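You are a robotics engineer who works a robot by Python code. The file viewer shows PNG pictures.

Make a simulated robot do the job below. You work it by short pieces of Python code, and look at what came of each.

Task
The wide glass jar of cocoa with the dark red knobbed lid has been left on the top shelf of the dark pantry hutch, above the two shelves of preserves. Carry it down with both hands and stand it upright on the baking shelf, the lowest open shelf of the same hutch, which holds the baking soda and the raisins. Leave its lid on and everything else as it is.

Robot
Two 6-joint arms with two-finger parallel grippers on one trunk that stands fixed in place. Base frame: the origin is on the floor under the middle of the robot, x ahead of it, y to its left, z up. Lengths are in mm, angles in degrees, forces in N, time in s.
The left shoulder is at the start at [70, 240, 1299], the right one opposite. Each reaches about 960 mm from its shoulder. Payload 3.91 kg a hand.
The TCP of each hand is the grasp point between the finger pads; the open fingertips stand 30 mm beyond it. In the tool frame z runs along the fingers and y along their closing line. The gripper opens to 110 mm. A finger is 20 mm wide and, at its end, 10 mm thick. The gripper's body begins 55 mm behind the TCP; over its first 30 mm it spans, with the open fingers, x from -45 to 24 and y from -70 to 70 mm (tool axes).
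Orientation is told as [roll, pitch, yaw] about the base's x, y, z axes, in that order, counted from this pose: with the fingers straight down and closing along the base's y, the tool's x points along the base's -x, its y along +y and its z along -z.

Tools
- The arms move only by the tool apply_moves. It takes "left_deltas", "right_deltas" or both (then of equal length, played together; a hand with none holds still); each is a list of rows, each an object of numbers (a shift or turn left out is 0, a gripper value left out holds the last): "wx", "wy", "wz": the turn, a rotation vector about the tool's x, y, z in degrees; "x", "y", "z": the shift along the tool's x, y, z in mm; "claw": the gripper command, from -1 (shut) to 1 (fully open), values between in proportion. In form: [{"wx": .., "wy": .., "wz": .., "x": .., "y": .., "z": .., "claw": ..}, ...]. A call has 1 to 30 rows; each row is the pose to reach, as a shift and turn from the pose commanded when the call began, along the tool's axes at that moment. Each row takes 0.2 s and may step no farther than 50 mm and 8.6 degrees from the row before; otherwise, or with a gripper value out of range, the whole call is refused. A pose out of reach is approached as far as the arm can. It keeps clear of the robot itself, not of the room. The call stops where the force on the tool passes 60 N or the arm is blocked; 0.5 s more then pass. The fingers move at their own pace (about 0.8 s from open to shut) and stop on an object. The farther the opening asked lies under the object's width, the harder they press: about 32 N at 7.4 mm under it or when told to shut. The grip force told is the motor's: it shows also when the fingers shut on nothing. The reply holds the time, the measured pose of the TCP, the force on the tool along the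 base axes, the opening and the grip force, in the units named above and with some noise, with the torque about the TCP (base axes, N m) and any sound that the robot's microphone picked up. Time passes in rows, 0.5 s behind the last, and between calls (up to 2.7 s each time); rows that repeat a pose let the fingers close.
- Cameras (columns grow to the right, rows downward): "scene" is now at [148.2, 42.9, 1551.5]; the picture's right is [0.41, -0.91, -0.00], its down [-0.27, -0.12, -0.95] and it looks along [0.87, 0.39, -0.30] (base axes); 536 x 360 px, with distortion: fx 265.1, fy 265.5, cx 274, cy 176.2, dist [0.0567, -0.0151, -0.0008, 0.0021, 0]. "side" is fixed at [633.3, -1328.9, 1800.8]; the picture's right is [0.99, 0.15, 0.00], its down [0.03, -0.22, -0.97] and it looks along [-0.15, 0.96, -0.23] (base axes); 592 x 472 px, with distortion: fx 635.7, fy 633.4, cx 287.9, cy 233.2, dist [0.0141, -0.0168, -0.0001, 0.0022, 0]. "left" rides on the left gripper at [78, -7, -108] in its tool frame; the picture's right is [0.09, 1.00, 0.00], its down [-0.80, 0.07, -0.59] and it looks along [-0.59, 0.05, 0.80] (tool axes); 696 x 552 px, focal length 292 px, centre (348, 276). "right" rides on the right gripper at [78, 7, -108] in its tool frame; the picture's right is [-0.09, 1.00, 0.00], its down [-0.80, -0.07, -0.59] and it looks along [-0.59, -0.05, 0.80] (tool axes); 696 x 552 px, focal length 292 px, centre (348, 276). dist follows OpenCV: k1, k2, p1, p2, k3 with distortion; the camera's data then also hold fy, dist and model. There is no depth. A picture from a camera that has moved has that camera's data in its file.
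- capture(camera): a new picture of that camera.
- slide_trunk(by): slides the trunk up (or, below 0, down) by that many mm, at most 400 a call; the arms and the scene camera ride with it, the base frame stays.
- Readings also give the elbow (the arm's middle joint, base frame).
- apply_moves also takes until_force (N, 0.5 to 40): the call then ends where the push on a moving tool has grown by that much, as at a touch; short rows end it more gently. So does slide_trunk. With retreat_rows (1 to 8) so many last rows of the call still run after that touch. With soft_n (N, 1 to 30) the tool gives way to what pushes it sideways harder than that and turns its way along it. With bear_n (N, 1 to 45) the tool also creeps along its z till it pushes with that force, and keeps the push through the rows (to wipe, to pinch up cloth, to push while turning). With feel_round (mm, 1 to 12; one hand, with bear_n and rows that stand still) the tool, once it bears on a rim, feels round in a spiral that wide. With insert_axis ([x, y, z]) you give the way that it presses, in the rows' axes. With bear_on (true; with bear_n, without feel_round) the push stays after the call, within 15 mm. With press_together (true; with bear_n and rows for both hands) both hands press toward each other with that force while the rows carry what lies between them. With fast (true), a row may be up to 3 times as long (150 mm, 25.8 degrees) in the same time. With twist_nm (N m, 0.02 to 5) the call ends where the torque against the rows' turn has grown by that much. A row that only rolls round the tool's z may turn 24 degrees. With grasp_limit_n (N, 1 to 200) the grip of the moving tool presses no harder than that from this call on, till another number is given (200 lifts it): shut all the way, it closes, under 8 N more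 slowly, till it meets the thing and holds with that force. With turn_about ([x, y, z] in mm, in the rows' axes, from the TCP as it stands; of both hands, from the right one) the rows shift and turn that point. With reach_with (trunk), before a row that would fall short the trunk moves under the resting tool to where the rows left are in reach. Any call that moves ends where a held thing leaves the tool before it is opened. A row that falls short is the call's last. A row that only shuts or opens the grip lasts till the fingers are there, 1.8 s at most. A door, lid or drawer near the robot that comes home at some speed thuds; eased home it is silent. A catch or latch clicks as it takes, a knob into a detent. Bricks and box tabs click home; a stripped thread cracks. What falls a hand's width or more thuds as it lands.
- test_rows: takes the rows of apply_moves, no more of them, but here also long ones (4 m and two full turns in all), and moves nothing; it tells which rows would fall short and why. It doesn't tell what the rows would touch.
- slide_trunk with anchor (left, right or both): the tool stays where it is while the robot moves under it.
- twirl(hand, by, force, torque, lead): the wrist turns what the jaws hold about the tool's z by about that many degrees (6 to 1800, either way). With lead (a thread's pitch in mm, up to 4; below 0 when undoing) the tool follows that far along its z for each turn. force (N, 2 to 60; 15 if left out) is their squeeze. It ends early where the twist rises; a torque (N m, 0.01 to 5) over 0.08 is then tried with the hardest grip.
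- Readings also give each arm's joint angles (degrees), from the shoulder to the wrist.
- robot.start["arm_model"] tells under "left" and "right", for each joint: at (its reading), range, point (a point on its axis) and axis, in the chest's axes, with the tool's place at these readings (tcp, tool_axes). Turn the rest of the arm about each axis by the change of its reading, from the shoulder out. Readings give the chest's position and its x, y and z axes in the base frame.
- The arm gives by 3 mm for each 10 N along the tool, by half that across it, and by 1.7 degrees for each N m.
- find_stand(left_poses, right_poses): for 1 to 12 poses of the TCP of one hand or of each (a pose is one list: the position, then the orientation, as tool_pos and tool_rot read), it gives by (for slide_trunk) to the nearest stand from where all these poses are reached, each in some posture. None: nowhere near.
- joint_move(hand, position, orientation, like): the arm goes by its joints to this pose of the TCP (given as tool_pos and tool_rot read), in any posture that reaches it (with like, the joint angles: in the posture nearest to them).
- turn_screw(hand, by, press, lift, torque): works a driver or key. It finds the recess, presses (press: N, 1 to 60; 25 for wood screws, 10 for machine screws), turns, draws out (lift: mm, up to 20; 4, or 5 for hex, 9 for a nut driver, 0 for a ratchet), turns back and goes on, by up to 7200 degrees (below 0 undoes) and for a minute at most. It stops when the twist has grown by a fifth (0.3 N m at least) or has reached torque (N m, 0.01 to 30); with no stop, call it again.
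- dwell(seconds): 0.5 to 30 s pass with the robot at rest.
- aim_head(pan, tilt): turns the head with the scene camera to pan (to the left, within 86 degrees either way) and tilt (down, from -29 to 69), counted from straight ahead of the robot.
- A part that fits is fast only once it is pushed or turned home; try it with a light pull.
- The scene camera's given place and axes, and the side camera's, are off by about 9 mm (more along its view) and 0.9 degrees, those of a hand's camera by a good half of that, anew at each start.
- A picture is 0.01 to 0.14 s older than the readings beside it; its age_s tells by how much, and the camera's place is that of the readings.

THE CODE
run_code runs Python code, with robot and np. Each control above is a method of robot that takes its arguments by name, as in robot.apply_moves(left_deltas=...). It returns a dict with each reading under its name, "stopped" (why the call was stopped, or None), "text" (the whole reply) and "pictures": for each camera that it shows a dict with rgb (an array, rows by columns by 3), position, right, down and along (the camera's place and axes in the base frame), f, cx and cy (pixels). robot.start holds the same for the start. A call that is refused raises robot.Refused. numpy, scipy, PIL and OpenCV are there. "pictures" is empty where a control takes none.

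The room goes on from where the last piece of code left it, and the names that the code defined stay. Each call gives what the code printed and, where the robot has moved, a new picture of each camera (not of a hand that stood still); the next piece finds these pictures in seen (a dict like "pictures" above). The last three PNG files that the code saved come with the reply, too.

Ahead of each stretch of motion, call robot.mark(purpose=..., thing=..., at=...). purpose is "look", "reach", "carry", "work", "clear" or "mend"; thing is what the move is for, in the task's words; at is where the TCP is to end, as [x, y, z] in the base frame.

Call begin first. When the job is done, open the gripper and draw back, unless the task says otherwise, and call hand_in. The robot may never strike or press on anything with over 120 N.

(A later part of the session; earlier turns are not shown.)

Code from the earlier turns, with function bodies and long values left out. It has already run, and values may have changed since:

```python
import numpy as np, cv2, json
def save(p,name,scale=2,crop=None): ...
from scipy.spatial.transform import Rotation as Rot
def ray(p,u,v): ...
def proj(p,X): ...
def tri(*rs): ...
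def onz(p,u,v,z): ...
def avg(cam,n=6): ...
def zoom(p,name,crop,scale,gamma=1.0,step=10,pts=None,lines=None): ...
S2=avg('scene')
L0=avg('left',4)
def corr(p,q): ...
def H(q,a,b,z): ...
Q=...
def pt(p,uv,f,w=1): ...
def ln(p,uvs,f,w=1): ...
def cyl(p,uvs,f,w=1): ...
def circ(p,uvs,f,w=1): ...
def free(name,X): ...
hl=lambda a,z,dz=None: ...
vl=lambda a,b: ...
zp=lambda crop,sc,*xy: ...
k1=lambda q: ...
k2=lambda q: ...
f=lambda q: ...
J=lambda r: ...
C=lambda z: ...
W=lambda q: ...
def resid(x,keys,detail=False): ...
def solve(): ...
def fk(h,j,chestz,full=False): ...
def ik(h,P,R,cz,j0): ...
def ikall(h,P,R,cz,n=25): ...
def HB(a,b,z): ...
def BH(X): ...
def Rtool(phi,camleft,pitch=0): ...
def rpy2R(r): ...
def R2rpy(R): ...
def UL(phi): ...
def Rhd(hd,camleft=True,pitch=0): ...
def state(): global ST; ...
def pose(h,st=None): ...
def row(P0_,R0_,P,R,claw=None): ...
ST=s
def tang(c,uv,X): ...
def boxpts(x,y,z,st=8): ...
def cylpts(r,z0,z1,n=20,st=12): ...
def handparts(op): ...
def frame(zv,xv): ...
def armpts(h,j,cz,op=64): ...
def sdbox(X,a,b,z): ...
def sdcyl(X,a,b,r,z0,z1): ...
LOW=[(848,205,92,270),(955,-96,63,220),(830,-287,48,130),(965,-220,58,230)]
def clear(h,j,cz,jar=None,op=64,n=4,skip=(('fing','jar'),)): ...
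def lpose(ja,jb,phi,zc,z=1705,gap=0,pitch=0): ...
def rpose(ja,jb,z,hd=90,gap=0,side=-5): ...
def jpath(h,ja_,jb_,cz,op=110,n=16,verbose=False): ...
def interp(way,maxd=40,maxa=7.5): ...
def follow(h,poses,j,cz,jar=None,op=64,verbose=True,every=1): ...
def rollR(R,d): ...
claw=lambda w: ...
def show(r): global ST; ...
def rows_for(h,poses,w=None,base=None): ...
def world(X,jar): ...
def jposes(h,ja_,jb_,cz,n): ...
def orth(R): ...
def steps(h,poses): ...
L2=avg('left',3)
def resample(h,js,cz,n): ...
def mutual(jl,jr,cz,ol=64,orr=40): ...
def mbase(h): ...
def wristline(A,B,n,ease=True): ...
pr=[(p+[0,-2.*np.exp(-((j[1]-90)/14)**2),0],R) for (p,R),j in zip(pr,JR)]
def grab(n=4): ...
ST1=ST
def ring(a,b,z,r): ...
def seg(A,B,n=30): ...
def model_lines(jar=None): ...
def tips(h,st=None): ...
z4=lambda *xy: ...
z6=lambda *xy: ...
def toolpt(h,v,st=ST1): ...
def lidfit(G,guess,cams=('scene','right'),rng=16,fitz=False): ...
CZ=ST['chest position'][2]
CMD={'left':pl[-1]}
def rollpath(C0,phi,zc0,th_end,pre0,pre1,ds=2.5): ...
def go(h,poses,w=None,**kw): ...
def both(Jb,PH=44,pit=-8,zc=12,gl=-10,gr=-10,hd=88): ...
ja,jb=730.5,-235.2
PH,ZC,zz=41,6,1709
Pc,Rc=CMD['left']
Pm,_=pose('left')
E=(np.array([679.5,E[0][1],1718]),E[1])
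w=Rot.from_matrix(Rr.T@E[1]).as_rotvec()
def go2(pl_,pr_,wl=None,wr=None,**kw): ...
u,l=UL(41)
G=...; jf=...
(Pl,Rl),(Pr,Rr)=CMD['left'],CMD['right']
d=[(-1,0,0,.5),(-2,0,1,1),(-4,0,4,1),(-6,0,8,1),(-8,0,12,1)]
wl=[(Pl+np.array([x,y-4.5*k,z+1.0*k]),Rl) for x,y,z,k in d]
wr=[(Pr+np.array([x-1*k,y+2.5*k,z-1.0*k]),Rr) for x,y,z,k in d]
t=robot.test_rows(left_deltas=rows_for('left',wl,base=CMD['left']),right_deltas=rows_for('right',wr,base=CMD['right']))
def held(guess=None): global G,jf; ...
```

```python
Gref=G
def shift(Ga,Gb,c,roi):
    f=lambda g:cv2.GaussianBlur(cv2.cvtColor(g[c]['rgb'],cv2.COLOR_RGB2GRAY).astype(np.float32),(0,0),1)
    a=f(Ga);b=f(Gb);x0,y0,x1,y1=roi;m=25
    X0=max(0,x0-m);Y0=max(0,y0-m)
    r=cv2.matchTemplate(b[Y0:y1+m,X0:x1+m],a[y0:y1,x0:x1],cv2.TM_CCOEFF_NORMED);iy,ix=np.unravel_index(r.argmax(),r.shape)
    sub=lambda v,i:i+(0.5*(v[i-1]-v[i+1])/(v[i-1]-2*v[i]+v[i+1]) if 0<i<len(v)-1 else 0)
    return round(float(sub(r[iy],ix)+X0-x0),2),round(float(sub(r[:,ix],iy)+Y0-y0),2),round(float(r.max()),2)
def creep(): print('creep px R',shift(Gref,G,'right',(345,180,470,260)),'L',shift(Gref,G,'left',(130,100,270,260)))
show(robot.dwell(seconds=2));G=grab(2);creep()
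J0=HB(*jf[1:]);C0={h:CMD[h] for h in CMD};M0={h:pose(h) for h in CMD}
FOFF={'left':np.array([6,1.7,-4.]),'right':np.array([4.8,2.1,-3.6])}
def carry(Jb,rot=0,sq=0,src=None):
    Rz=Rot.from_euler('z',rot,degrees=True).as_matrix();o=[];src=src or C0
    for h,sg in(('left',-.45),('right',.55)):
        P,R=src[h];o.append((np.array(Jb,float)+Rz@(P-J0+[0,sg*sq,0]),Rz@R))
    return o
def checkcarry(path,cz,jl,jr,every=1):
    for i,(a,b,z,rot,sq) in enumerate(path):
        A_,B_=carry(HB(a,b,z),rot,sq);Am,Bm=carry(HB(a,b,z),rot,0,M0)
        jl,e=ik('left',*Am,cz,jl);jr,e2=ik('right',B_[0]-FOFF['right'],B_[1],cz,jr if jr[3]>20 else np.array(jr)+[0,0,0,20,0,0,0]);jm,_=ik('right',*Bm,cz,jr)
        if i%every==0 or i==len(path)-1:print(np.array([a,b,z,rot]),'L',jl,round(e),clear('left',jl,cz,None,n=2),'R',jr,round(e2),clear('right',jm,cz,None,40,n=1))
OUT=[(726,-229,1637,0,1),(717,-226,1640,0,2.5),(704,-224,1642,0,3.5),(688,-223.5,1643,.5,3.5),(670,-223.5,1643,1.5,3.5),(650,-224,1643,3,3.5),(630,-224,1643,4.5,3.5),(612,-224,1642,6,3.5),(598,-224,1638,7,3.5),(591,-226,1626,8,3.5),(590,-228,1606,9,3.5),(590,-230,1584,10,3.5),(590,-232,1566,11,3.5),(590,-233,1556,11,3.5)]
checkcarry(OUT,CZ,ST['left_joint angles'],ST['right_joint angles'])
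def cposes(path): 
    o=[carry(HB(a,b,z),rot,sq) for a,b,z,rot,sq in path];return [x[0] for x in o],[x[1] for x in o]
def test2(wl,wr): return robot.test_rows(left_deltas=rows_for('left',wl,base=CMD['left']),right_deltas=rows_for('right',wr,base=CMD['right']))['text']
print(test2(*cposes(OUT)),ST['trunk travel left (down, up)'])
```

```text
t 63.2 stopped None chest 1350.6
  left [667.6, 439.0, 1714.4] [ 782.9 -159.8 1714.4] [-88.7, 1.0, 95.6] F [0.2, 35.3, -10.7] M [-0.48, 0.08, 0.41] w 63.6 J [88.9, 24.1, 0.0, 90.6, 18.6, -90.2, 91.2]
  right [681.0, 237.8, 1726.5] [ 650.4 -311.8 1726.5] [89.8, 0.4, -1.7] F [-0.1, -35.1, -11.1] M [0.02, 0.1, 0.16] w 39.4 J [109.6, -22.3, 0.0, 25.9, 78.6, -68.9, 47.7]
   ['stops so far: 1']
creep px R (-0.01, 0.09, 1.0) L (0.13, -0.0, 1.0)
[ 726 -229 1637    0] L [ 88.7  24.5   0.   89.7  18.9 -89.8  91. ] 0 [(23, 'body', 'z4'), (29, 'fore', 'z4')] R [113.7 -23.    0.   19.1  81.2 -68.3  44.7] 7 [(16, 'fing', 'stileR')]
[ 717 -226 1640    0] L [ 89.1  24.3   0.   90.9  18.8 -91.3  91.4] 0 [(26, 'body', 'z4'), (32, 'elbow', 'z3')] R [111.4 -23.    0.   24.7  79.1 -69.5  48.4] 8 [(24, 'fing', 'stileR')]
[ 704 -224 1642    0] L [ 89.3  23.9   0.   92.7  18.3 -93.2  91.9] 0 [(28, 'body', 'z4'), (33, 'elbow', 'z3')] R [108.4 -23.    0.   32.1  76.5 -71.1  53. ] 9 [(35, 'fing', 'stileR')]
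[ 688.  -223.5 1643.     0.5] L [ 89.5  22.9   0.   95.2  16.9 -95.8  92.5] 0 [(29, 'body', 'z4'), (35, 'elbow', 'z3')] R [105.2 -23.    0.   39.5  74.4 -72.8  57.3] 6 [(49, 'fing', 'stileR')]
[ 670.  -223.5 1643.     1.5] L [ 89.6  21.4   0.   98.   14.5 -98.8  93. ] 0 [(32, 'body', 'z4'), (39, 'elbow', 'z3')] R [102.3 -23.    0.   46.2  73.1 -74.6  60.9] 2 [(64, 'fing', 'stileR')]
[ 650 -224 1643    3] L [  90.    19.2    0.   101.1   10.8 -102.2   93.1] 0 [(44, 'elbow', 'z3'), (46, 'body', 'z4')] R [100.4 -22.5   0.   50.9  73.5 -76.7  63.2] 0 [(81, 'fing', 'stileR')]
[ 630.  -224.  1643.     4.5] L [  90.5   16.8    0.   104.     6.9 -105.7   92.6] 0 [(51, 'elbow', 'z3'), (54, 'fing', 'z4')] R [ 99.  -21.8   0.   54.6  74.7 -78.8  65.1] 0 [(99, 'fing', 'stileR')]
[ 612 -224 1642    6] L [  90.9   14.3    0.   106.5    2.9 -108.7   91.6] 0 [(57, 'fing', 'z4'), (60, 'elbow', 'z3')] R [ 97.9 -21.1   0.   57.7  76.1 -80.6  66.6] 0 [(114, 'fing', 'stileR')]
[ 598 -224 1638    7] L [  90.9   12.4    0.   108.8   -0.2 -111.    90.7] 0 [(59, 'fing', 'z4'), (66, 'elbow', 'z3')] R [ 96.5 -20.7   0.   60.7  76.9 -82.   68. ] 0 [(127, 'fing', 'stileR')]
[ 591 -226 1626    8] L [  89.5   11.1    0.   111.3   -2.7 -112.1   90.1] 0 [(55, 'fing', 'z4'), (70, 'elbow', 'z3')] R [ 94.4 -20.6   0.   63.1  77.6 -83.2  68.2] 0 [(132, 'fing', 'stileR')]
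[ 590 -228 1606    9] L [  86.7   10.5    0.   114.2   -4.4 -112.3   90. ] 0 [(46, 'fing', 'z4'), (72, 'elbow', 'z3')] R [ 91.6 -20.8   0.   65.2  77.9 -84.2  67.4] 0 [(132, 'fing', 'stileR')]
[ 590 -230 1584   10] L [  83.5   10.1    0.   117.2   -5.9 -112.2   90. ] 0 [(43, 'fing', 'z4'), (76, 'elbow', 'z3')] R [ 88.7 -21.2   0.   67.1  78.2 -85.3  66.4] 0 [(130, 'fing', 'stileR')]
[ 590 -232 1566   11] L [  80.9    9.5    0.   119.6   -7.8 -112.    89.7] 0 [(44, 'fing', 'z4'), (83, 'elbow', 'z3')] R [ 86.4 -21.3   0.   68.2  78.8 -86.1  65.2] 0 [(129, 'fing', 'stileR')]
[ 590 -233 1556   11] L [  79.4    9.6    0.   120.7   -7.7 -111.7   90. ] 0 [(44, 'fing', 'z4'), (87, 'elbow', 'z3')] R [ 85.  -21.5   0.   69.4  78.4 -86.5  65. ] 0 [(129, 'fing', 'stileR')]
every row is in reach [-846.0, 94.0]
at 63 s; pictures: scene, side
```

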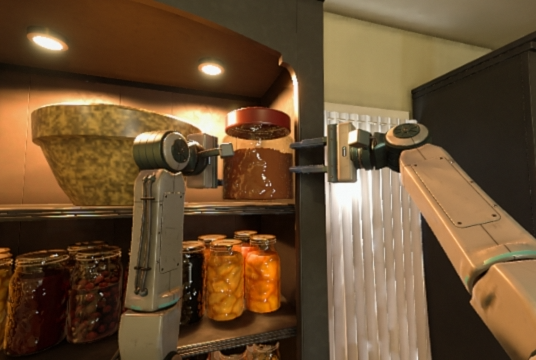

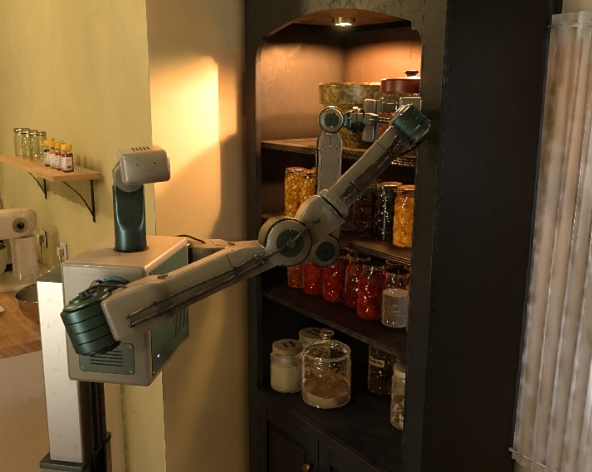

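```python
OUT=[(726,-230,1637,.6,1),(717,-227.5,1640,2,2.5),(704,-226,1642,4.2,3.5),(688,-225.5,1643,6.3,3.5),(670,-225.5,1643,8,3.5),(650,-226,1643,9.3,3.5),(630,-227,1643,10.2,3.5),(612,-228,1642,10.8,3.5),(598,-229,1638,11,3.5),(590,-230,1626,11,3.5),(588,-231,1608,11,3.5),(588,-232,1592,11,3.5),(588,-233,1580,11,3.5),(588,-233,1574,11,3.5)]
checkcarry(OUT,CZ,ST['left_joint angles'],ST['right_joint angles'])
wl,wr=cposes(OUT)
for ex in (0,3,6,9):print(ex,test2(wl,[(p+[0,ex,0],R) for p,R in wr])[:200])
for ex in (3,6,9,15):print('here',ex,test2([CMD['left']],[(CMD['right'][0]+[0,ex,0],CMD['right'][1])])[:200])
```

```text
[ 726.  -230.  1637.     0.6] L [ 88.7  24.2   0.   89.9  18.  -90.   91.1] 0 [(23, 'body', 'z4'), (31, 'fore', 'z4')] R [113.8 -23.    0.   18.5  81.8 -68.3  44.1] 4 [(14, 'fing', 'stileR')]
[ 717.  -227.5 1640.     2. ] L [ 89.   23.4   0.   91.6  15.8 -92.   91.5] 0 [(26, 'body', 'z4'), (34, 'elbow', 'z3')] R [112.2 -23.    0.   22.3  81.3 -69.4  46.1] 2 [(20, 'fing', 'stileR')]
[ 704.  -226.  1642.     4.2] L [ 89.3  21.9   0.   94.2  12.2 -94.8  92. ] 0 [(28, 'body', 'z4'), (37, 'elbow', 'z3')] R [111.  -22.6   0.   24.9  82.2 -71.4  47.1] 0 [(28, 'fing', 'stileR')]
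[ 688.  -225.5 1643.     6.3] L [ 89.5  20.    0.   97.    8.2 -97.9  92.1] 0 [(30, 'body', 'z4'), (43, 'elbow', 'z3')] R [109.4 -22.    0.   28.5  82.9 -73.9  48.6] 0 [(40, 'fing', 'stileR')]
[ 670.  -225.5 1643.     8. ] L [  89.8   17.9    0.    99.9    4.4 -101.    91.8] 0 [(40, 'body', 'z4'), (48, 'elbow', 'z3')] R [107.  -21.5   0.   33.7  83.  -76.2  51.3] 0 [(54, 'fing', 'stileR')]
[ 650.  -226.  1643.     9.3] L [  90.2   15.5    0.   102.6    0.7 -104.2   91.1] 0 [(51, 'fing', 'z4'), (55, 'elbow', 'z3')] R [104.5 -20.9   0.   39.6  82.9 -78.4  54.6] 0 [(72, 'fing', 'stileR')]
[ 630.  -227.  1643.    10.2] L [  90.7   13.     0.   105.    -2.9 -107.    90. ] 0 [(56, 'fing', 'z4'), (63, 'elbow', 'z3')] R [102.3 -20.4   0.   45.2  82.8 -80.3  57.8] 0 [(91, 'fing', 'stileR')]
[ 612.  -228.  1642.    10.8] L [  91.1   10.7    0.   107.1   -6.  -109.4   88.9] 0 [(59, 'fing', 'z4'), (72, 'elbow', 'z3')] R [100.3 -19.9   0.   50.2  82.8 -81.9  60.8] 0 [(108, 'fing', 'stileR')]
[ 598 -229 1638   11] L [  91.     9.     0.   109.1   -8.1 -111.2   88. ] 0 [(62, 'fing', 'z4'), (79, 'elbow', 'z3')] R [ 98.3 -19.5   0.   54.6  82.5 -83.   63.3] 0 [(121, 'fing', 'stileR')]
[ 590 -230 1626   11] L [  89.6    8.2    0.   111.5   -9.  -112.2   87.8] 0 [(59, 'fing', 'z4'), (81, 'elbow', 'z3')] R [ 95.7 -19.6   0.   58.9  81.7 -83.9  64.9] 0 [(129, 'fing', 'stileR')]
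[ 588 -231 1608   11] L [  87.1    8.3    0.   114.2   -9.  -112.5   88.1] 0 [(51, 'fing', 'z4'), (81, 'elbow', 'z3')] R [ 92.7 -20.1   0.   62.4  80.8 -84.7  65.5] 0 [(131, 'fing', 'stileR')]
[ 588 -232 1592   11] L [  84.8    8.5    0.   116.4   -8.7 -112.4   88.6] 0 [(46, 'fing', 'z4'), (80, 'elbow', 'z3')] R [ 90.2 -20.5   0.   64.9  80.1 -85.3  65.6] 0 [(131, 'fing', 'stileR')]
[ 588 -233 1580   11] L [  83.     8.6    0.   117.9   -8.6 -112.3   88.9] 0 [(46, 'fing', 'z4'), (83, 'elbow', 'z3')] R [ 88.4 -20.7   0.   66.6  79.6 -85.8  65.5] 0 [(131, 'fing', 'stileR')]
[ 588 -233 1574   11] L [  82.2    8.8    0.   118.7   -8.5 -112.2   89.1] 0 [(46, 'fing', 'z4'), (83, 'elbow', 'z3')] R [ 87.5 -20.9   0.   67.4  79.3 -86.   65.5] 0 [(131, 'fing', 'stileR')]
0 every row is in reach
3 every row is in reach
6 every row is in reach
9 every row is in reach
here 3 every row is in reach
here 6 every row is in reach
here 9 right hand would fall short: row 1 (row 1: joint 2 at its end (1 is at the shoulder); short by 5.0 mm and 0.0 degrees; no clear posture reaches the last pose from here; with reach_with the robot looks
here 15 right hand would fall short: row 1 (row 1: joint 2 at its end (1 is at the shoulder); short by 11.0 mm and 0.0 degrees; no clear posture reaches the last pose from here; with reach_with the robot look
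at 63 s; pictures: scene, side
```

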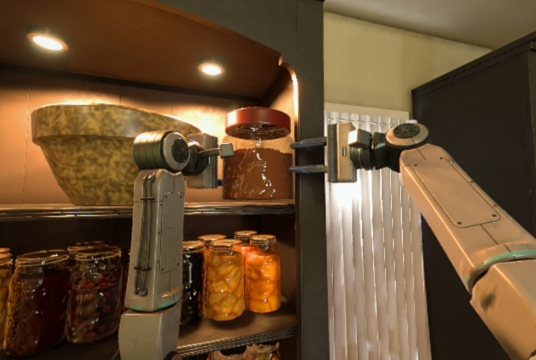

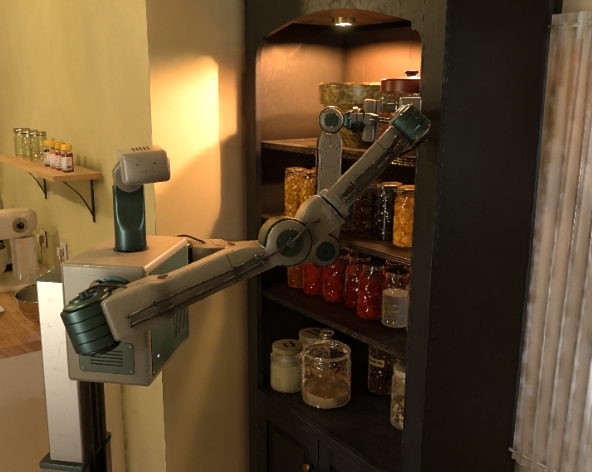

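```python
for drop,rot in((846,10),(846,11.5),(800,13),(800,14.5),(800,16)):
    IN=[(588,-233,727,rot,3.5),(650,-229,727,rot,3.5),(690,-226,727,rot,3.5),(705,-226,727,rot,3.5),(716,-226,727,rot,3.5),(716,-226,715,rot,3.5)]
    print('---',drop,rot);checkcarry(IN[2:],CZ-drop,[78,20,0,108,5,-98,94],[100,-22,0,35,85,-78,45])
    wl,wr=cposes([(a,b,z+drop,r_,s_) for a,b,z,r_,s_ in IN])
    for ex in (0,6):print(ex,test2(wl,[(p+[0,ex,0],R) for p,R in wr])[:150])
```

```text
--- 846 10
[ 690 -226  727   10] L [ 79.2  21.7   0.  107.1   5.9 -97.9  95.7] 0 [(20, 'elbow', 'cab'), (24, 'body', 'cab')] R [ 99.1 -23.    0.   37.2  82.3 -78.   47. ] 3 [(32, 'fing', 'stileR')]
[ 705 -226  727   10] L [ 79.   22.8   0.  105.    7.  -95.7  95.8] 0 [(17, 'elbow', 'cab'), (23, 'fore', 'cab')] R [102.9 -23.    0.   28.7  84.6 -76.7  42. ] 4 [(19, 'fing', 'stileR')]
[ 716 -226  727   10] L [ 78.9  23.5   0.  103.5   7.6 -94.   95.8] 0 [(16, 'elbow', 'cab'), (20, 'fore', 'knobs')] R [107.2 -23.    0.   19.6  87.4 -75.7  36.7] 4 [(10, 'fing', 'stileR')]
[ 716 -226  715   10] L [ 77.1  24.2   0.  104.9   8.1 -93.6  96.6] 0 [(12, 'body', 'cab'), (16, 'elbow', 'cab')] R [105.2 -23.    0.   22.   86.6 -76.5  37.2] 7 [(10, 'fing', 'stileR')]
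0 every row is in reach
6 right hand would fall short: row 6 (row 6: joint 2 at its end (1 is at the shoulder); short by 8.0 mm and 0.0 degrees; no clear posture reaches the la
--- 846 11.5
[ 690.  -226.   727.    11.5] L [ 79.2  20.8   0.  107.5   3.5 -98.5  95.2] 0 [(22, 'elbow', 'cab'), (24, 'body', 'cab')] R [ 99.9 -23.    0.   35.   83.8 -78.3  45.3] 0 [(30, 'fing', 'stileR')]
[ 705.  -226.   727.    11.5] L [ 79.1  21.9   0.  105.4   4.6 -96.3  95.4] 0 [(19, 'elbow', 'cab'), (24, 'body', 'cab')] R [104.1 -23.    0.   25.8  86.4 -77.   39.9] 0 [(17, 'fing', 'stileR')]
[ 716.  -226.   727.    11.5] L [ 79.   22.7   0.  103.9   5.3 -94.6  95.5] 0 [(18, 'elbow', 'cab'), (24, 'body', 'cab')] R [109.3 -23.    0.   14.9  89.8 -76.   33.7] 0 [(10, 'fing', 'stileR')]
[ 716.  -226.   715.    11.5] L [ 77.1  23.3   0.  105.3   5.8 -94.3  96.3] 0 [(12, 'body', 'cab'), (17, 'elbow', 'cab')] R [107.  -23.    0.   17.8  88.7 -76.9  34.4] 4 [(8, 'fing', 'stileR')]
0 every row is in reach
6 every row is in reach
--- 800 13
[ 690 -226  727   13] L [ 72.3  22.2   0.  113.    2.8 -97.6  97.9] 0 [(24, 'body', 'cab'), (25, 'elbow', 'cab')] R [ 94.8 -23.    0.   37.9  83.9 -81.4  43. ] 9 [(28, 'fing', 'stileR')]
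[ 705 -226  727   13] L [ 72.1  23.4   0.  111.    3.9 -95.3  98.3] 0 [(22, 'elbow', 'cab'), (24, 'body', 'cab')] R [ 98.7 -23.    0.   29.3  86.  -80.3  38.1] 9 [(14, 'fing', 'stileR')]
[ 716 -226  727   13] L [ 72.   24.2   0.  109.4   4.7 -93.6  98.5] 0 [(19, 'fore', 'knobs'), (20, 'elbow', 'cab')] R [103.2 -23.    0.   19.9  88.6 -79.3  32.8] 9 [(6, 'fing', 'stileR')]
[ 716 -226  715   13] L [ 70.1  24.8   0.  110.6   5.1 -93.1  99.4] 0 [(12, 'body', 'cab'), (19, 'fore', 'knobs')] R [101.2 -23.    0.   22.1  87.8 -80.   33.1] 12 [(6, 'fing', 'stileR')]
0 right hand would fall short: row 6 (row 6: joint 2 at its end (1 is at the shoulder); short by 13.0 mm and 0.0 degrees; no clear posture reaches the l
6 right hand would fall short: row 3, 4, 5, 6 (row 3: joint 2 at its end (1 is at the shoulder); short by 41.0 mm and 0.0 degrees; no clear posture reac
--- 800 14.5
[ 690.  -226.   727.    14.5] L [ 72.4  21.1   0.  113.3   0.3 -98.2  97.3] 0 [(24, 'body', 'cab'), (27, 'elbow', 'cab')] R [ 95.7 -23.    0.   35.5  85.3 -81.8  41.3] 6 [(26, 'fing', 'stileR')]
[ 705.  -226.   727.    14.5] L [ 72.2  22.4   0.  111.3   1.5 -95.9  97.8] 0 [(24, 'body', 'cab'), (24, 'elbow', 'cab')] R [100.1 -23.    0.   26.   87.7 -80.6  35.9] 6 [(12, 'fing', 'stileR')]
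[ 716.  -226.   727.    14.5] L [ 72.1  23.2   0.  109.8   2.3 -94.3  98.1] 0 [(22, 'elbow', 'cab'), (24, 'body', 'cab')] R [106.1 -23.    0.   13.5  91.1 -79.8  28.9] 5 [(5, 'fing', 'stileR')]
[ 716.  -226.   715.    14.5] L [ 70.2  23.8   0.  111.    2.7 -93.7  99. ] 0 [(12, 'body', 'cab'), (23, 'elbow', 'cab')] R [103.6 -23.    0.   16.8  90.  -80.5  29.8] 8 [(4, 'fing', 'stileR')]
0 every row is in reach
6 right hand would fall short: row 6 (row 6: joint 2 at its end (1 is at the shoulder); short by 11.0 mm and 0.0 degrees; no clear posture reaches the l
--- 800 16
[ 690 -226  727   16] L [ 72.5  20.    0.  113.6  -2.3 -98.7  96.6] 0 [(24, 'body', 'cab'), (30, 'elbow', 'cab')] R [ 96.8 -23.    0.   32.8  86.8 -82.1  39.5] 2 [(23, 'fing', 'stileR')]
[ 705 -226  727   16] L [ 72.3  21.4   0.  111.6  -1.  -96.5  97.2] 0 [(24, 'body', 'cab'), (27, 'elbow', 'cab')] R [101.8 -23.    0.   22.2  89.4 -81.1  33.5] 2 [(10, 'fing', 'stileR')]
[ 716 -226  727   16] L [ 72.2  22.3   0.  110.1  -0.1 -94.9  97.6] 0 [(24, 'body', 'cab'), (25, 'elbow', 'cab')] R [111.5 -23.    0.    2.5  94.9 -80.3  22.6] 1 [(5, 'fing', 'stileR')]
[ 716 -226  715   16] L [ 70.3  22.8   0.  111.3   0.2 -94.4  98.5] 0 [(12, 'body', 'cab'), (26, 'elbow', 'cab')] R [110.9 -23.    0.    2.   94.8 -81.   21.5] 4 [(4, 'fing', 'stileR')]
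0 every row is in reach
6 right hand would fall short: row 5 (row 5: joint 2, 3 at its end (1 is at the shoulder); short by 5.0 mm and 0.0 degrees; another posture of the arm r
at 63 s; pictures: scene, side
```

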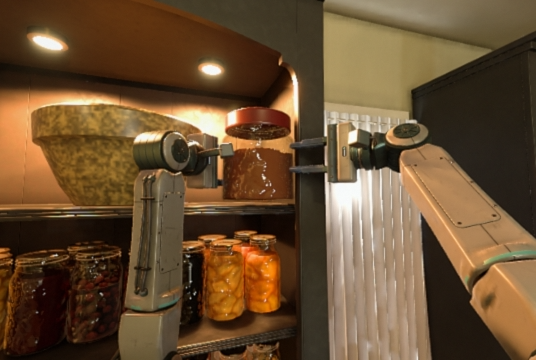

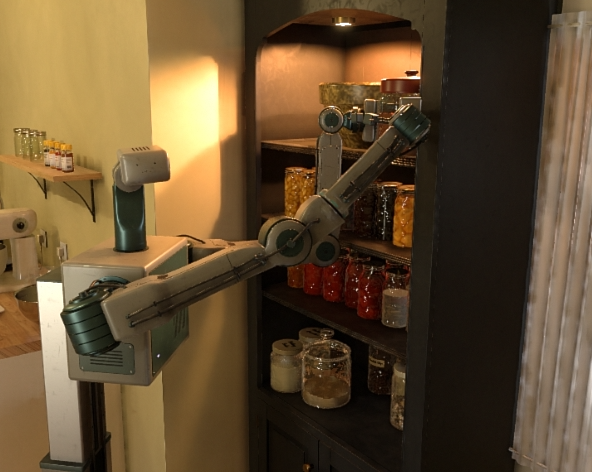

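```python
wl,wr=cposes(OUT)
robot.mark(purpose="carry",thing="jar of cocoa",at=[float(v) for v in carry(HB(711,-226,715),11.5,0,M0)[1][0]])
go2(wl,wr);held();creep()
```

```text
t 66.5 stopped None chest 1349.9
  left [550.4, 329.3, 1656.2] [ 622.4 -154.8 1656.2] [-89.2, 0.3, 106.0] F [-8.7, 44.3, -15.0] M [-0.18, 0.2, 0.07] w 63.6 J [83.3, 7.6, 0.0, 119.5, -9.3, -113.3, 87.5]
  right [597.8, 134.2, 1664.1] [ 518.4 -326.6 1664.1] [90.7, 0.3, 9.1] F [9.7, -44.3, -6.4] M [0.45, 0.09, 0.19] w 39.4 J [86.5, -19.1, 0.0, 69.0, 80.7, -86.3, 65.6]
   ["left joints allow a turn about the tool's z of: [260.0, -80.0]", "right joints allow a turn about the tool's z of: [100.0, -230.0]", 'stops so far: 1']
jar [   1.1  584.  -237.4 1572.9] [ 581.4  243.7 1572.9] sumF [  1.    0.  -21.4]
  left base in tool [90.4 83.6  7.4] cmd-meas [ -3.2 -10.3   6.2]
  right base in tool [ -1.6 -92.5 109.5] cmd-meas [-8.9 17.6  5.3]
creep px R (2.57, 15.39, 0.59) L (-0.79, 0.52, 0.87)
at 67 s; pictures: scene, right, left, side
```

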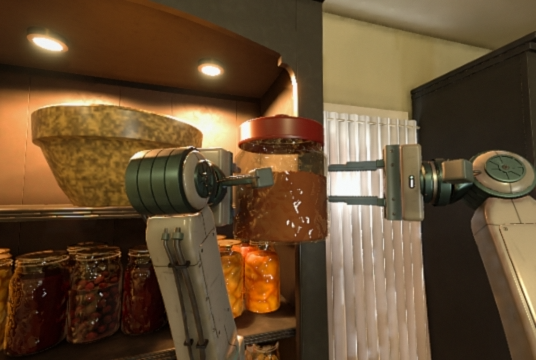

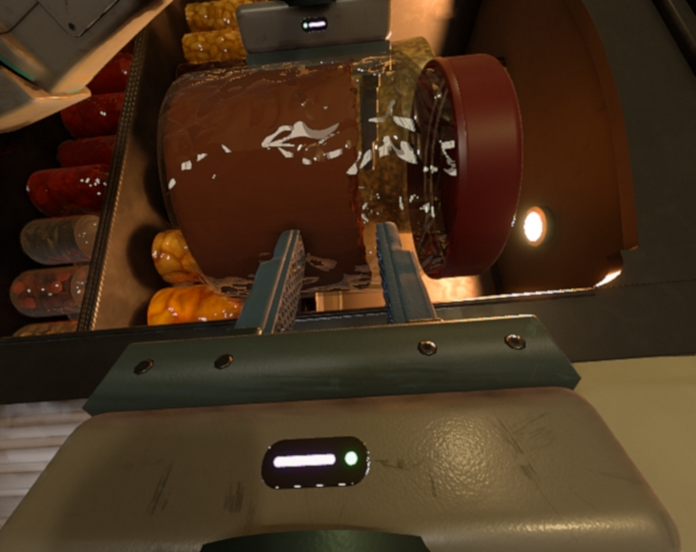

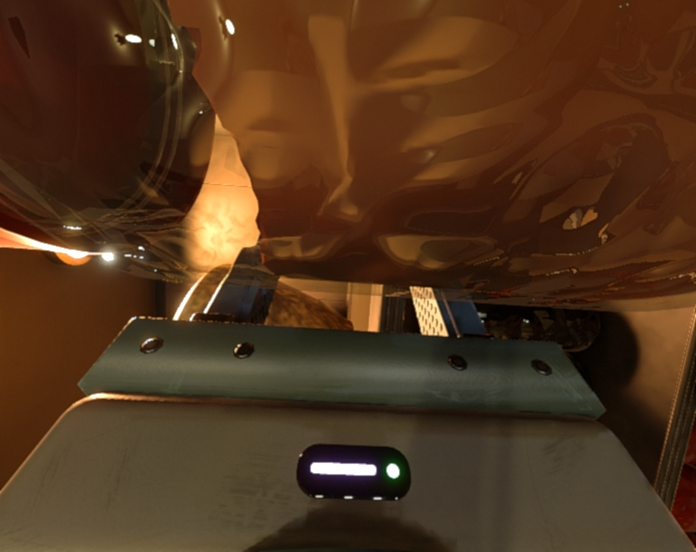

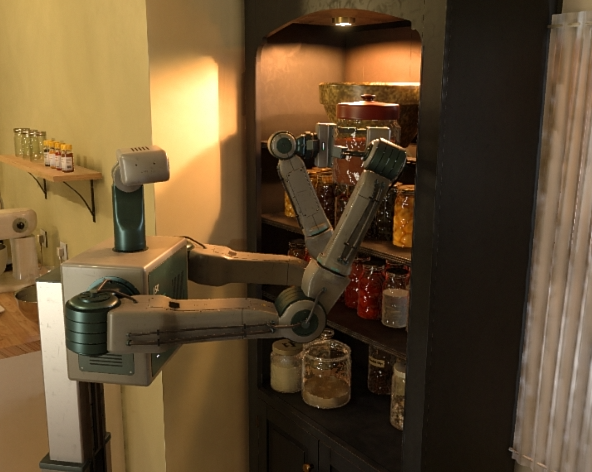

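```python
Gref=G
(Pl,Rl),(Pr,Rr)=CMD['left'],CMD['right'];e=Rr[:,2]
go2([(Pl+e*1-[0,0,2.5],Rl)],[(Pr-e*1+[0,0,2],Rr)])
def ok(lo=30,hi=52):
    fl,fr=np.array(ST['left_force']),np.array(ST['right_force'])
    return ST['stopped'] is None and lo<np.linalg.norm(fl[:2])<hi and abs((fl+fr)[2]+21.5)<3 and np.linalg.norm((fl+fr)[:2])<4
if ok():
    show(robot.slide_trunk(by=-400));held()
    if ok() and abs((pose('right')[0][2]-jf[3])-92.5)<4.1:
        show(robot.slide_trunk(by=-400));held()
print(ST['trunk travel left (down, up)'])
```

```text
t 67.3 stopped None chest 1349.9
  left [550.1, 329.3, 1654.7] [ 622.2 -154.6 1654.7] [-89.0, 1.0, 106.0] F [-9.0, 42.5, -12.7] M [-0.57, 0.15, 0.04] w 63.6 J [83.1, 7.7, 0.0, 119.7, -9.0, -113.3, 88.3]
  right [597.5, 135.2, 1664.7] [ 518.9 -325.6 1664.7] [90.0, 0.1, 9.2] F [8.4, -41.6, -10.1] M [0.1, -0.05, 0.16] w 39.4 J [86.9, -19.1, 0.0, 68.6, 80.6, -86.8, 65.6]
   ["left joints allow a turn about the tool's z of: [260.0, -80.0]", "right joints allow a turn about the tool's z of: [100.0, -230.0]", 'stops so far: 1']
t 73.3 stopped None chest 951.9
  left [548.2, 327.9, 1255.5] [ 619.9 -154.3 1255.5] [-89.1, 1.1, 106.0] F [-8.1, 41.4, -11.3] M [-0.56, 0.09, 0.06] w 63.6 J [82.6, 7.8, 0.0, 120.0, -8.9, -113.1, 88.5]
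  right [596.4, 133.4, 1266.7] [ 516.8 -326.1 1266.7] [89.9, 0.1, 9.1] F [7.8, -40.9, -10.2] M [0.09, -0.02, 0.18] w 39.4 J [86.7, -19.1, 0.0, 68.5, 80.5, -86.9, 65.3]
   ['stops so far: 1']
jar [   1.2  584.4 -233.  1174. ] [ 578.6  247.1 1174. ] sumF [ -0.3   0.5 -21.5]
  left base in tool [84.5 83.   8.2] cmd-meas [ -1.2  -7.9 404.4]
  right base in tool [ -0.6 -92.5 115.3] cmd-meas [ -7.3  17.4 404.7]
t 79.0 stopped None chest 551.3
  left [548.4, 328.2, 855.6] [ 620.2 -154.2  855.6] [-89.1, 1.0, 106.0] F [-8.7, 41.5, -12.5] M [-0.54, 0.1, 0.06] w 63.6 J [82.9, 7.8, 0.0, 119.4, -8.9, -112.8, 88.5]
  right [595.1, 132.9, 866.0] [ 515.6 -325.6  866. ] [90.0, 0.2, 9.1] F [8.5, -41.7, -9.6] M [0.13, -0.02, 0.17] w 39.6 J [87.2, -19.0, 0.0, 67.9, 80.7, -86.7, 65.1]
   ['stops so far: 1']
jar [   1.1  581.1 -235.9  775.5] [578.3 242.7 775.5] sumF [ -0.2  -0.2 -22.1]
  left base in tool [89.  81.6  6.5] cmd-meas [ -1.4  -8.2 804.3]
  right base in tool [ -1.1 -90.5 111.1] cmd-meas [ -6.   17.9 805.4]
[-46.0, 894.0]
at 79 s; pictures: scene, right, left, side
```

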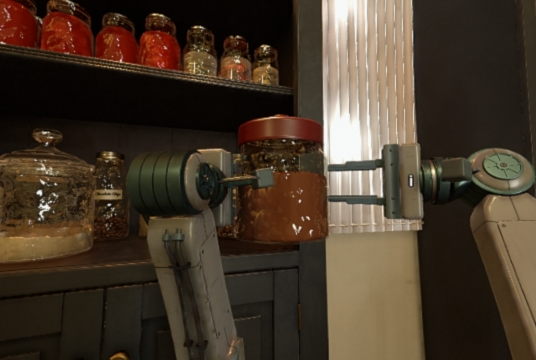

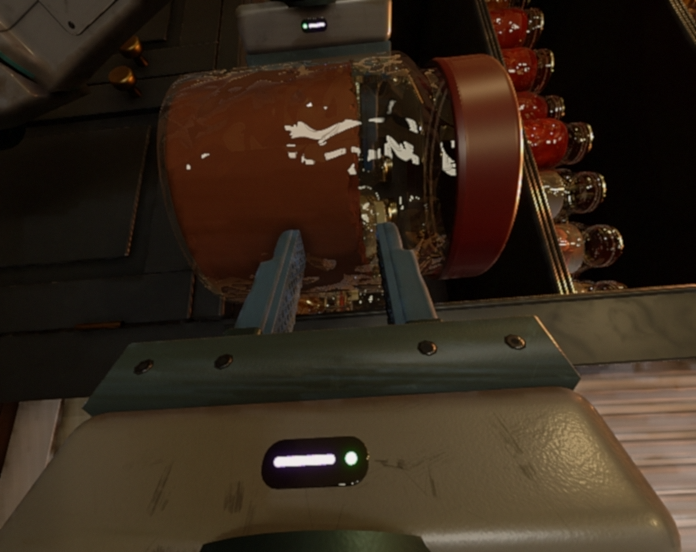

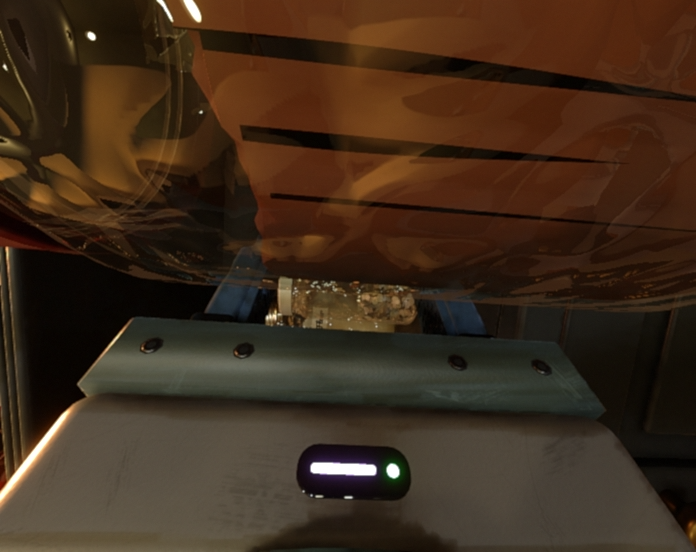

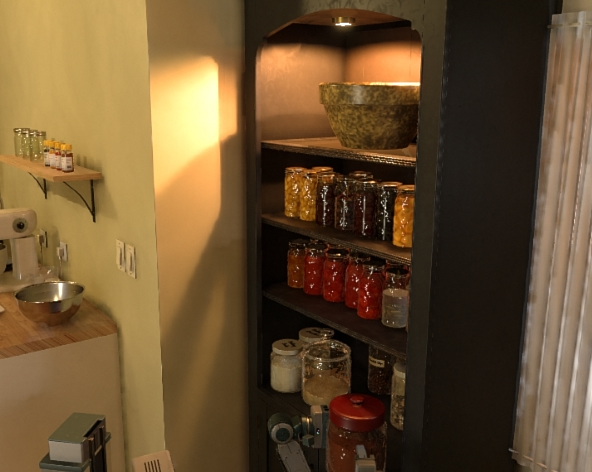

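```python
for h in CMD: CMD[h]=(CMD[h][0]-[0,0,800],CMD[h][1])
G=grab(5);G5=G
ML=model_lines(jf[1:]);KN=np.array([HB(Q['ak'],Q[k],Q['zk']) for k in('bk1','bk2')])
LW=[ring(a,b,Q['z1']+10,r) for a,b,r,h in LOW]
zoom(corr(G['scene'],Q),'a.png',(0,60,400,360),4,0.5,step=20,pts=KN,lines=ML[3:9]+ML[-4:]+LW[:1])
zoom(corr(G['right'],Q),'c.png',(0,0,620,400),2.6,0.42,step=20,pts=KN,lines=ML[3:9]+ML[-4:])
zoom(corr(G['left'],Q),'b.png',(380,260,696,552),4,0.42,step=20,pts=KN,lines=ML[3:6])
```

```text
at 79 s; pictures: a.png, c.png, b.png
```

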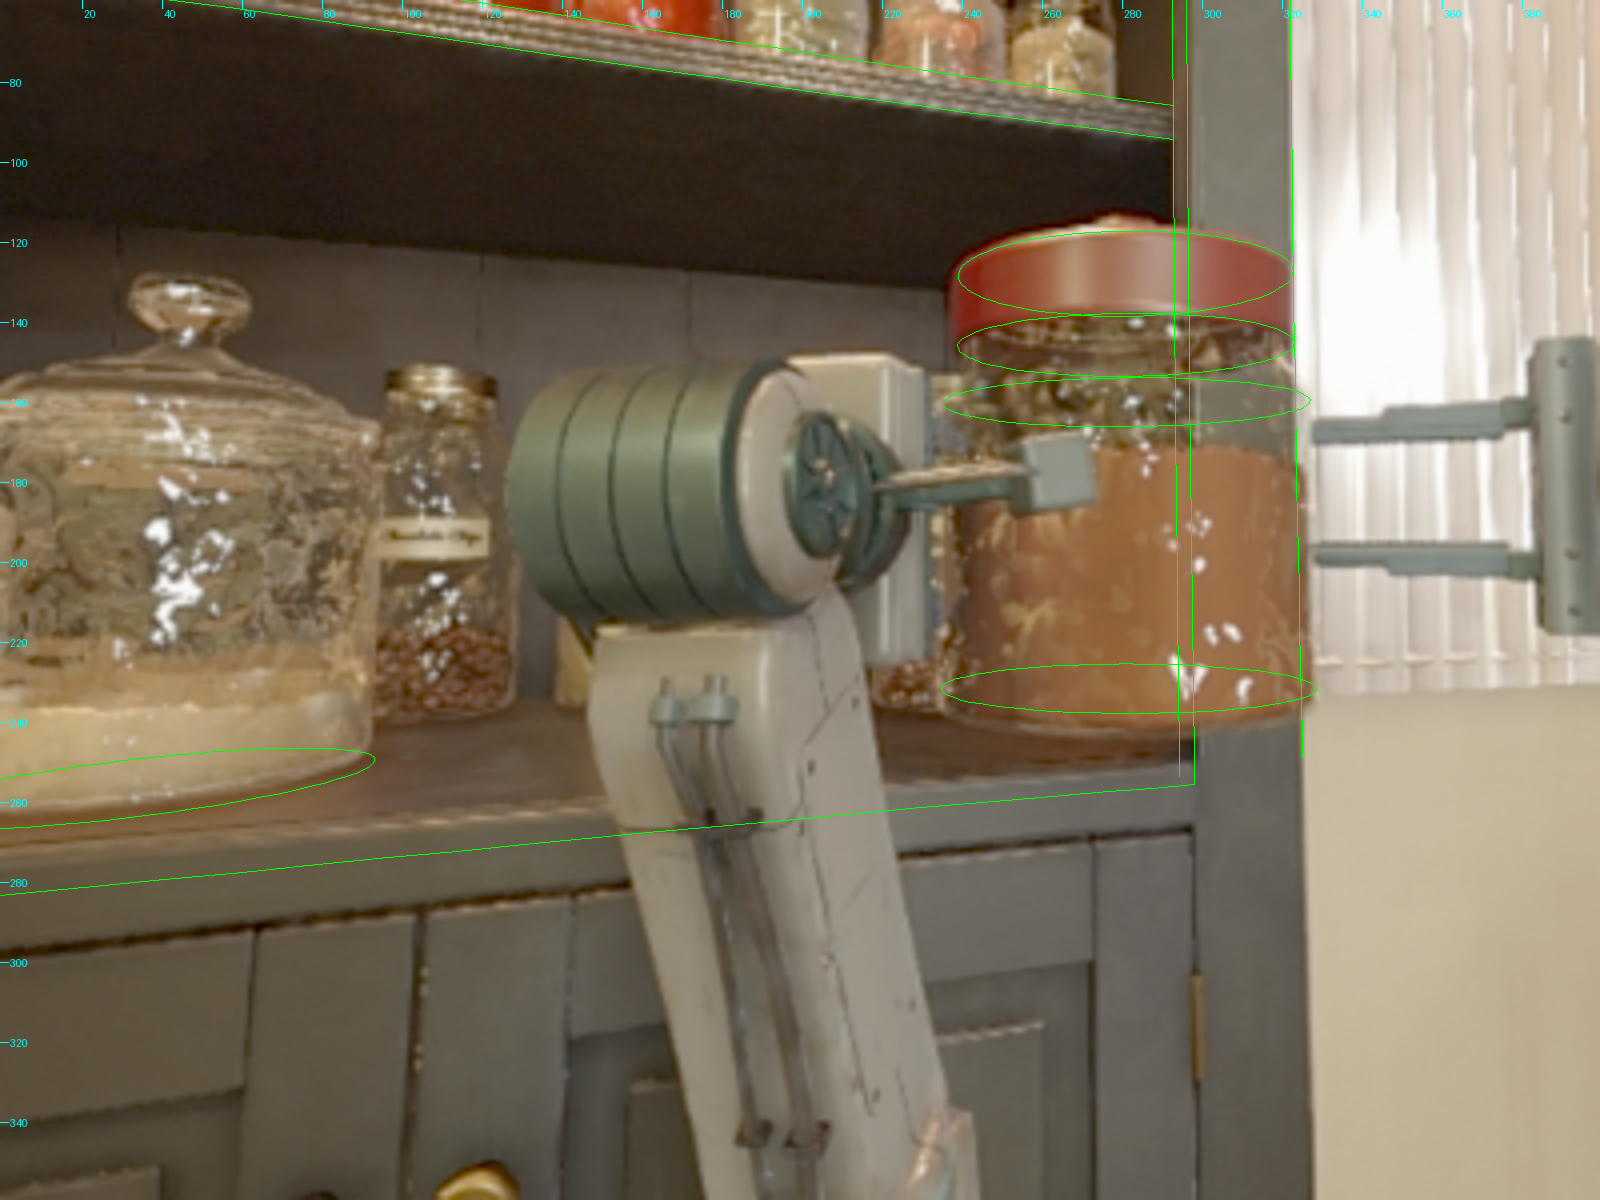

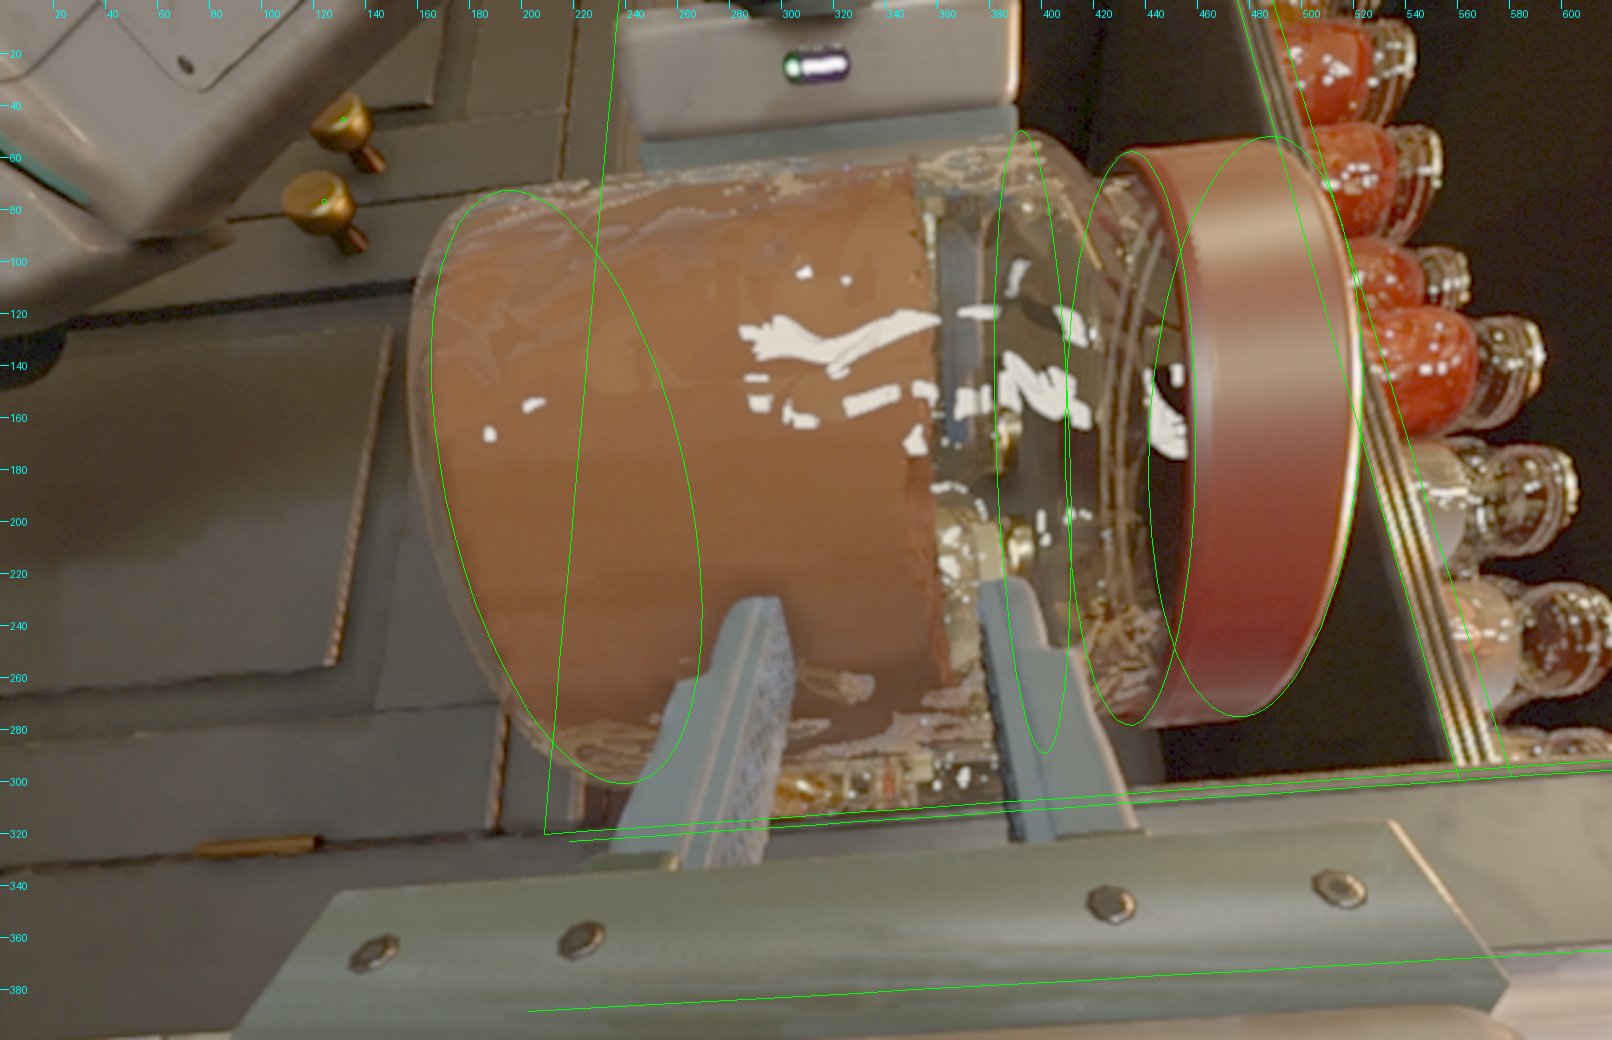

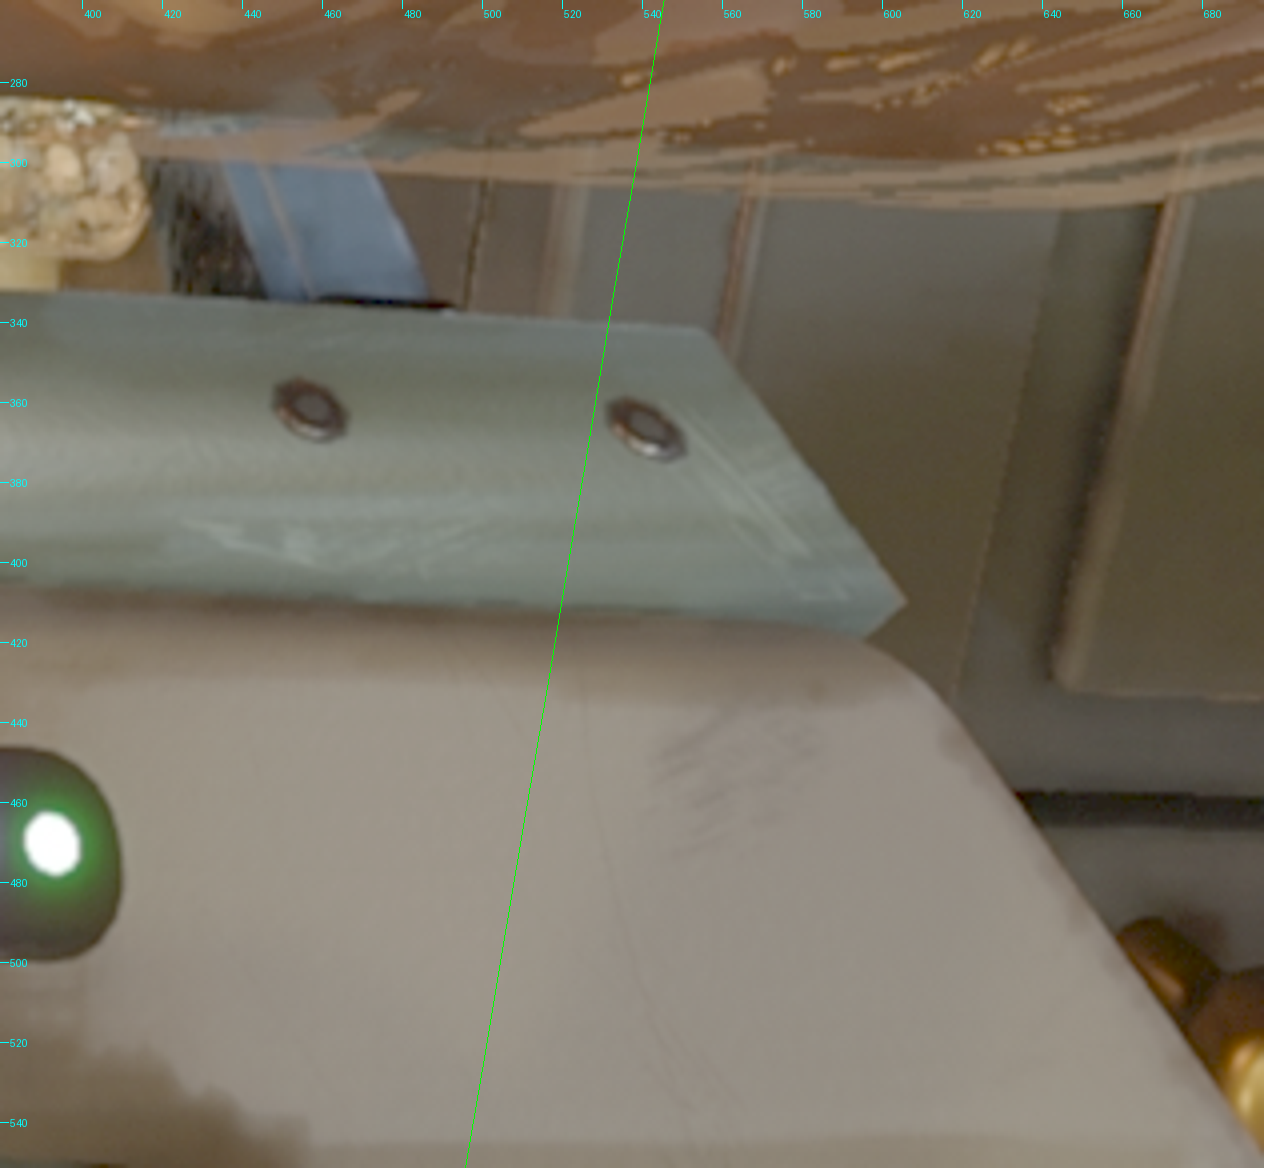

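```python
def az(obs):
    A=[];b=[]
    for p,uv in obs:
        o,d=ray(corr(p,Q),*uv);o=BH(o);d=BH(d);n=np.array([d[2],-d[0]]);n/=np.linalg.norm(n);w=300/np.linalg.norm(o-[681,-200,724]);A.append(n*w);b.append(n@o[[0,2]]*w)
    x=np.linalg.lstsq(np.array(A),np.array(b),rcond=None)[0];return x,np.array(A)@x-b
print('edge',az([(G5['scene'],uv) for uv in zp((0,60),4,(100,862),(500,822),(1000,780))]+[(G5['left'],uv) for uv in zp((380,260),4,(570,200),(555,300))]+[(G5['right'],zp((0,0),2.6,(574,805))[0]),(L2,zp((450,90),4,(800,284))[0]),(L2,zp((450,90),4,(960,309))[0]),(S2,(250,221.6))]))
print('seam',az([(G5['left'],uv) for uv in zp((380,260),4,(485,200),(469,300))]+[(L2,zp((450,90),4,(800,351))[0]),(L2,zp((450,90),4,(960,380))[0]),(S2,(250,216.7))]))
k2=tri(ray(corr(G5['right'],Q),*zp((0,0),2.6,(316,202))[0]),ray(corr(S2,Q),247,248.2),ray(corr(L0,Q),330,121));print('knob',BH(k2[0]),k2[1])
```

```text
edge (array([677.9, 727.2]), array([-1.4, -0.6, -0.7,  0.9,  0.6,  0.4, -0.8, -0.7, -1.1]))
seam (array([694.8, 732.4]), array([-0. ,  0.1,  0.3,  0.1, -1. ]))
knob [657.8  18.7 576.8] [np.float64(0.44434394680468686), np.float64(0.22933618857099064), np.float64(0.3630278497738946)]
at 79 s; pictures: none, as the robot has not moved
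```

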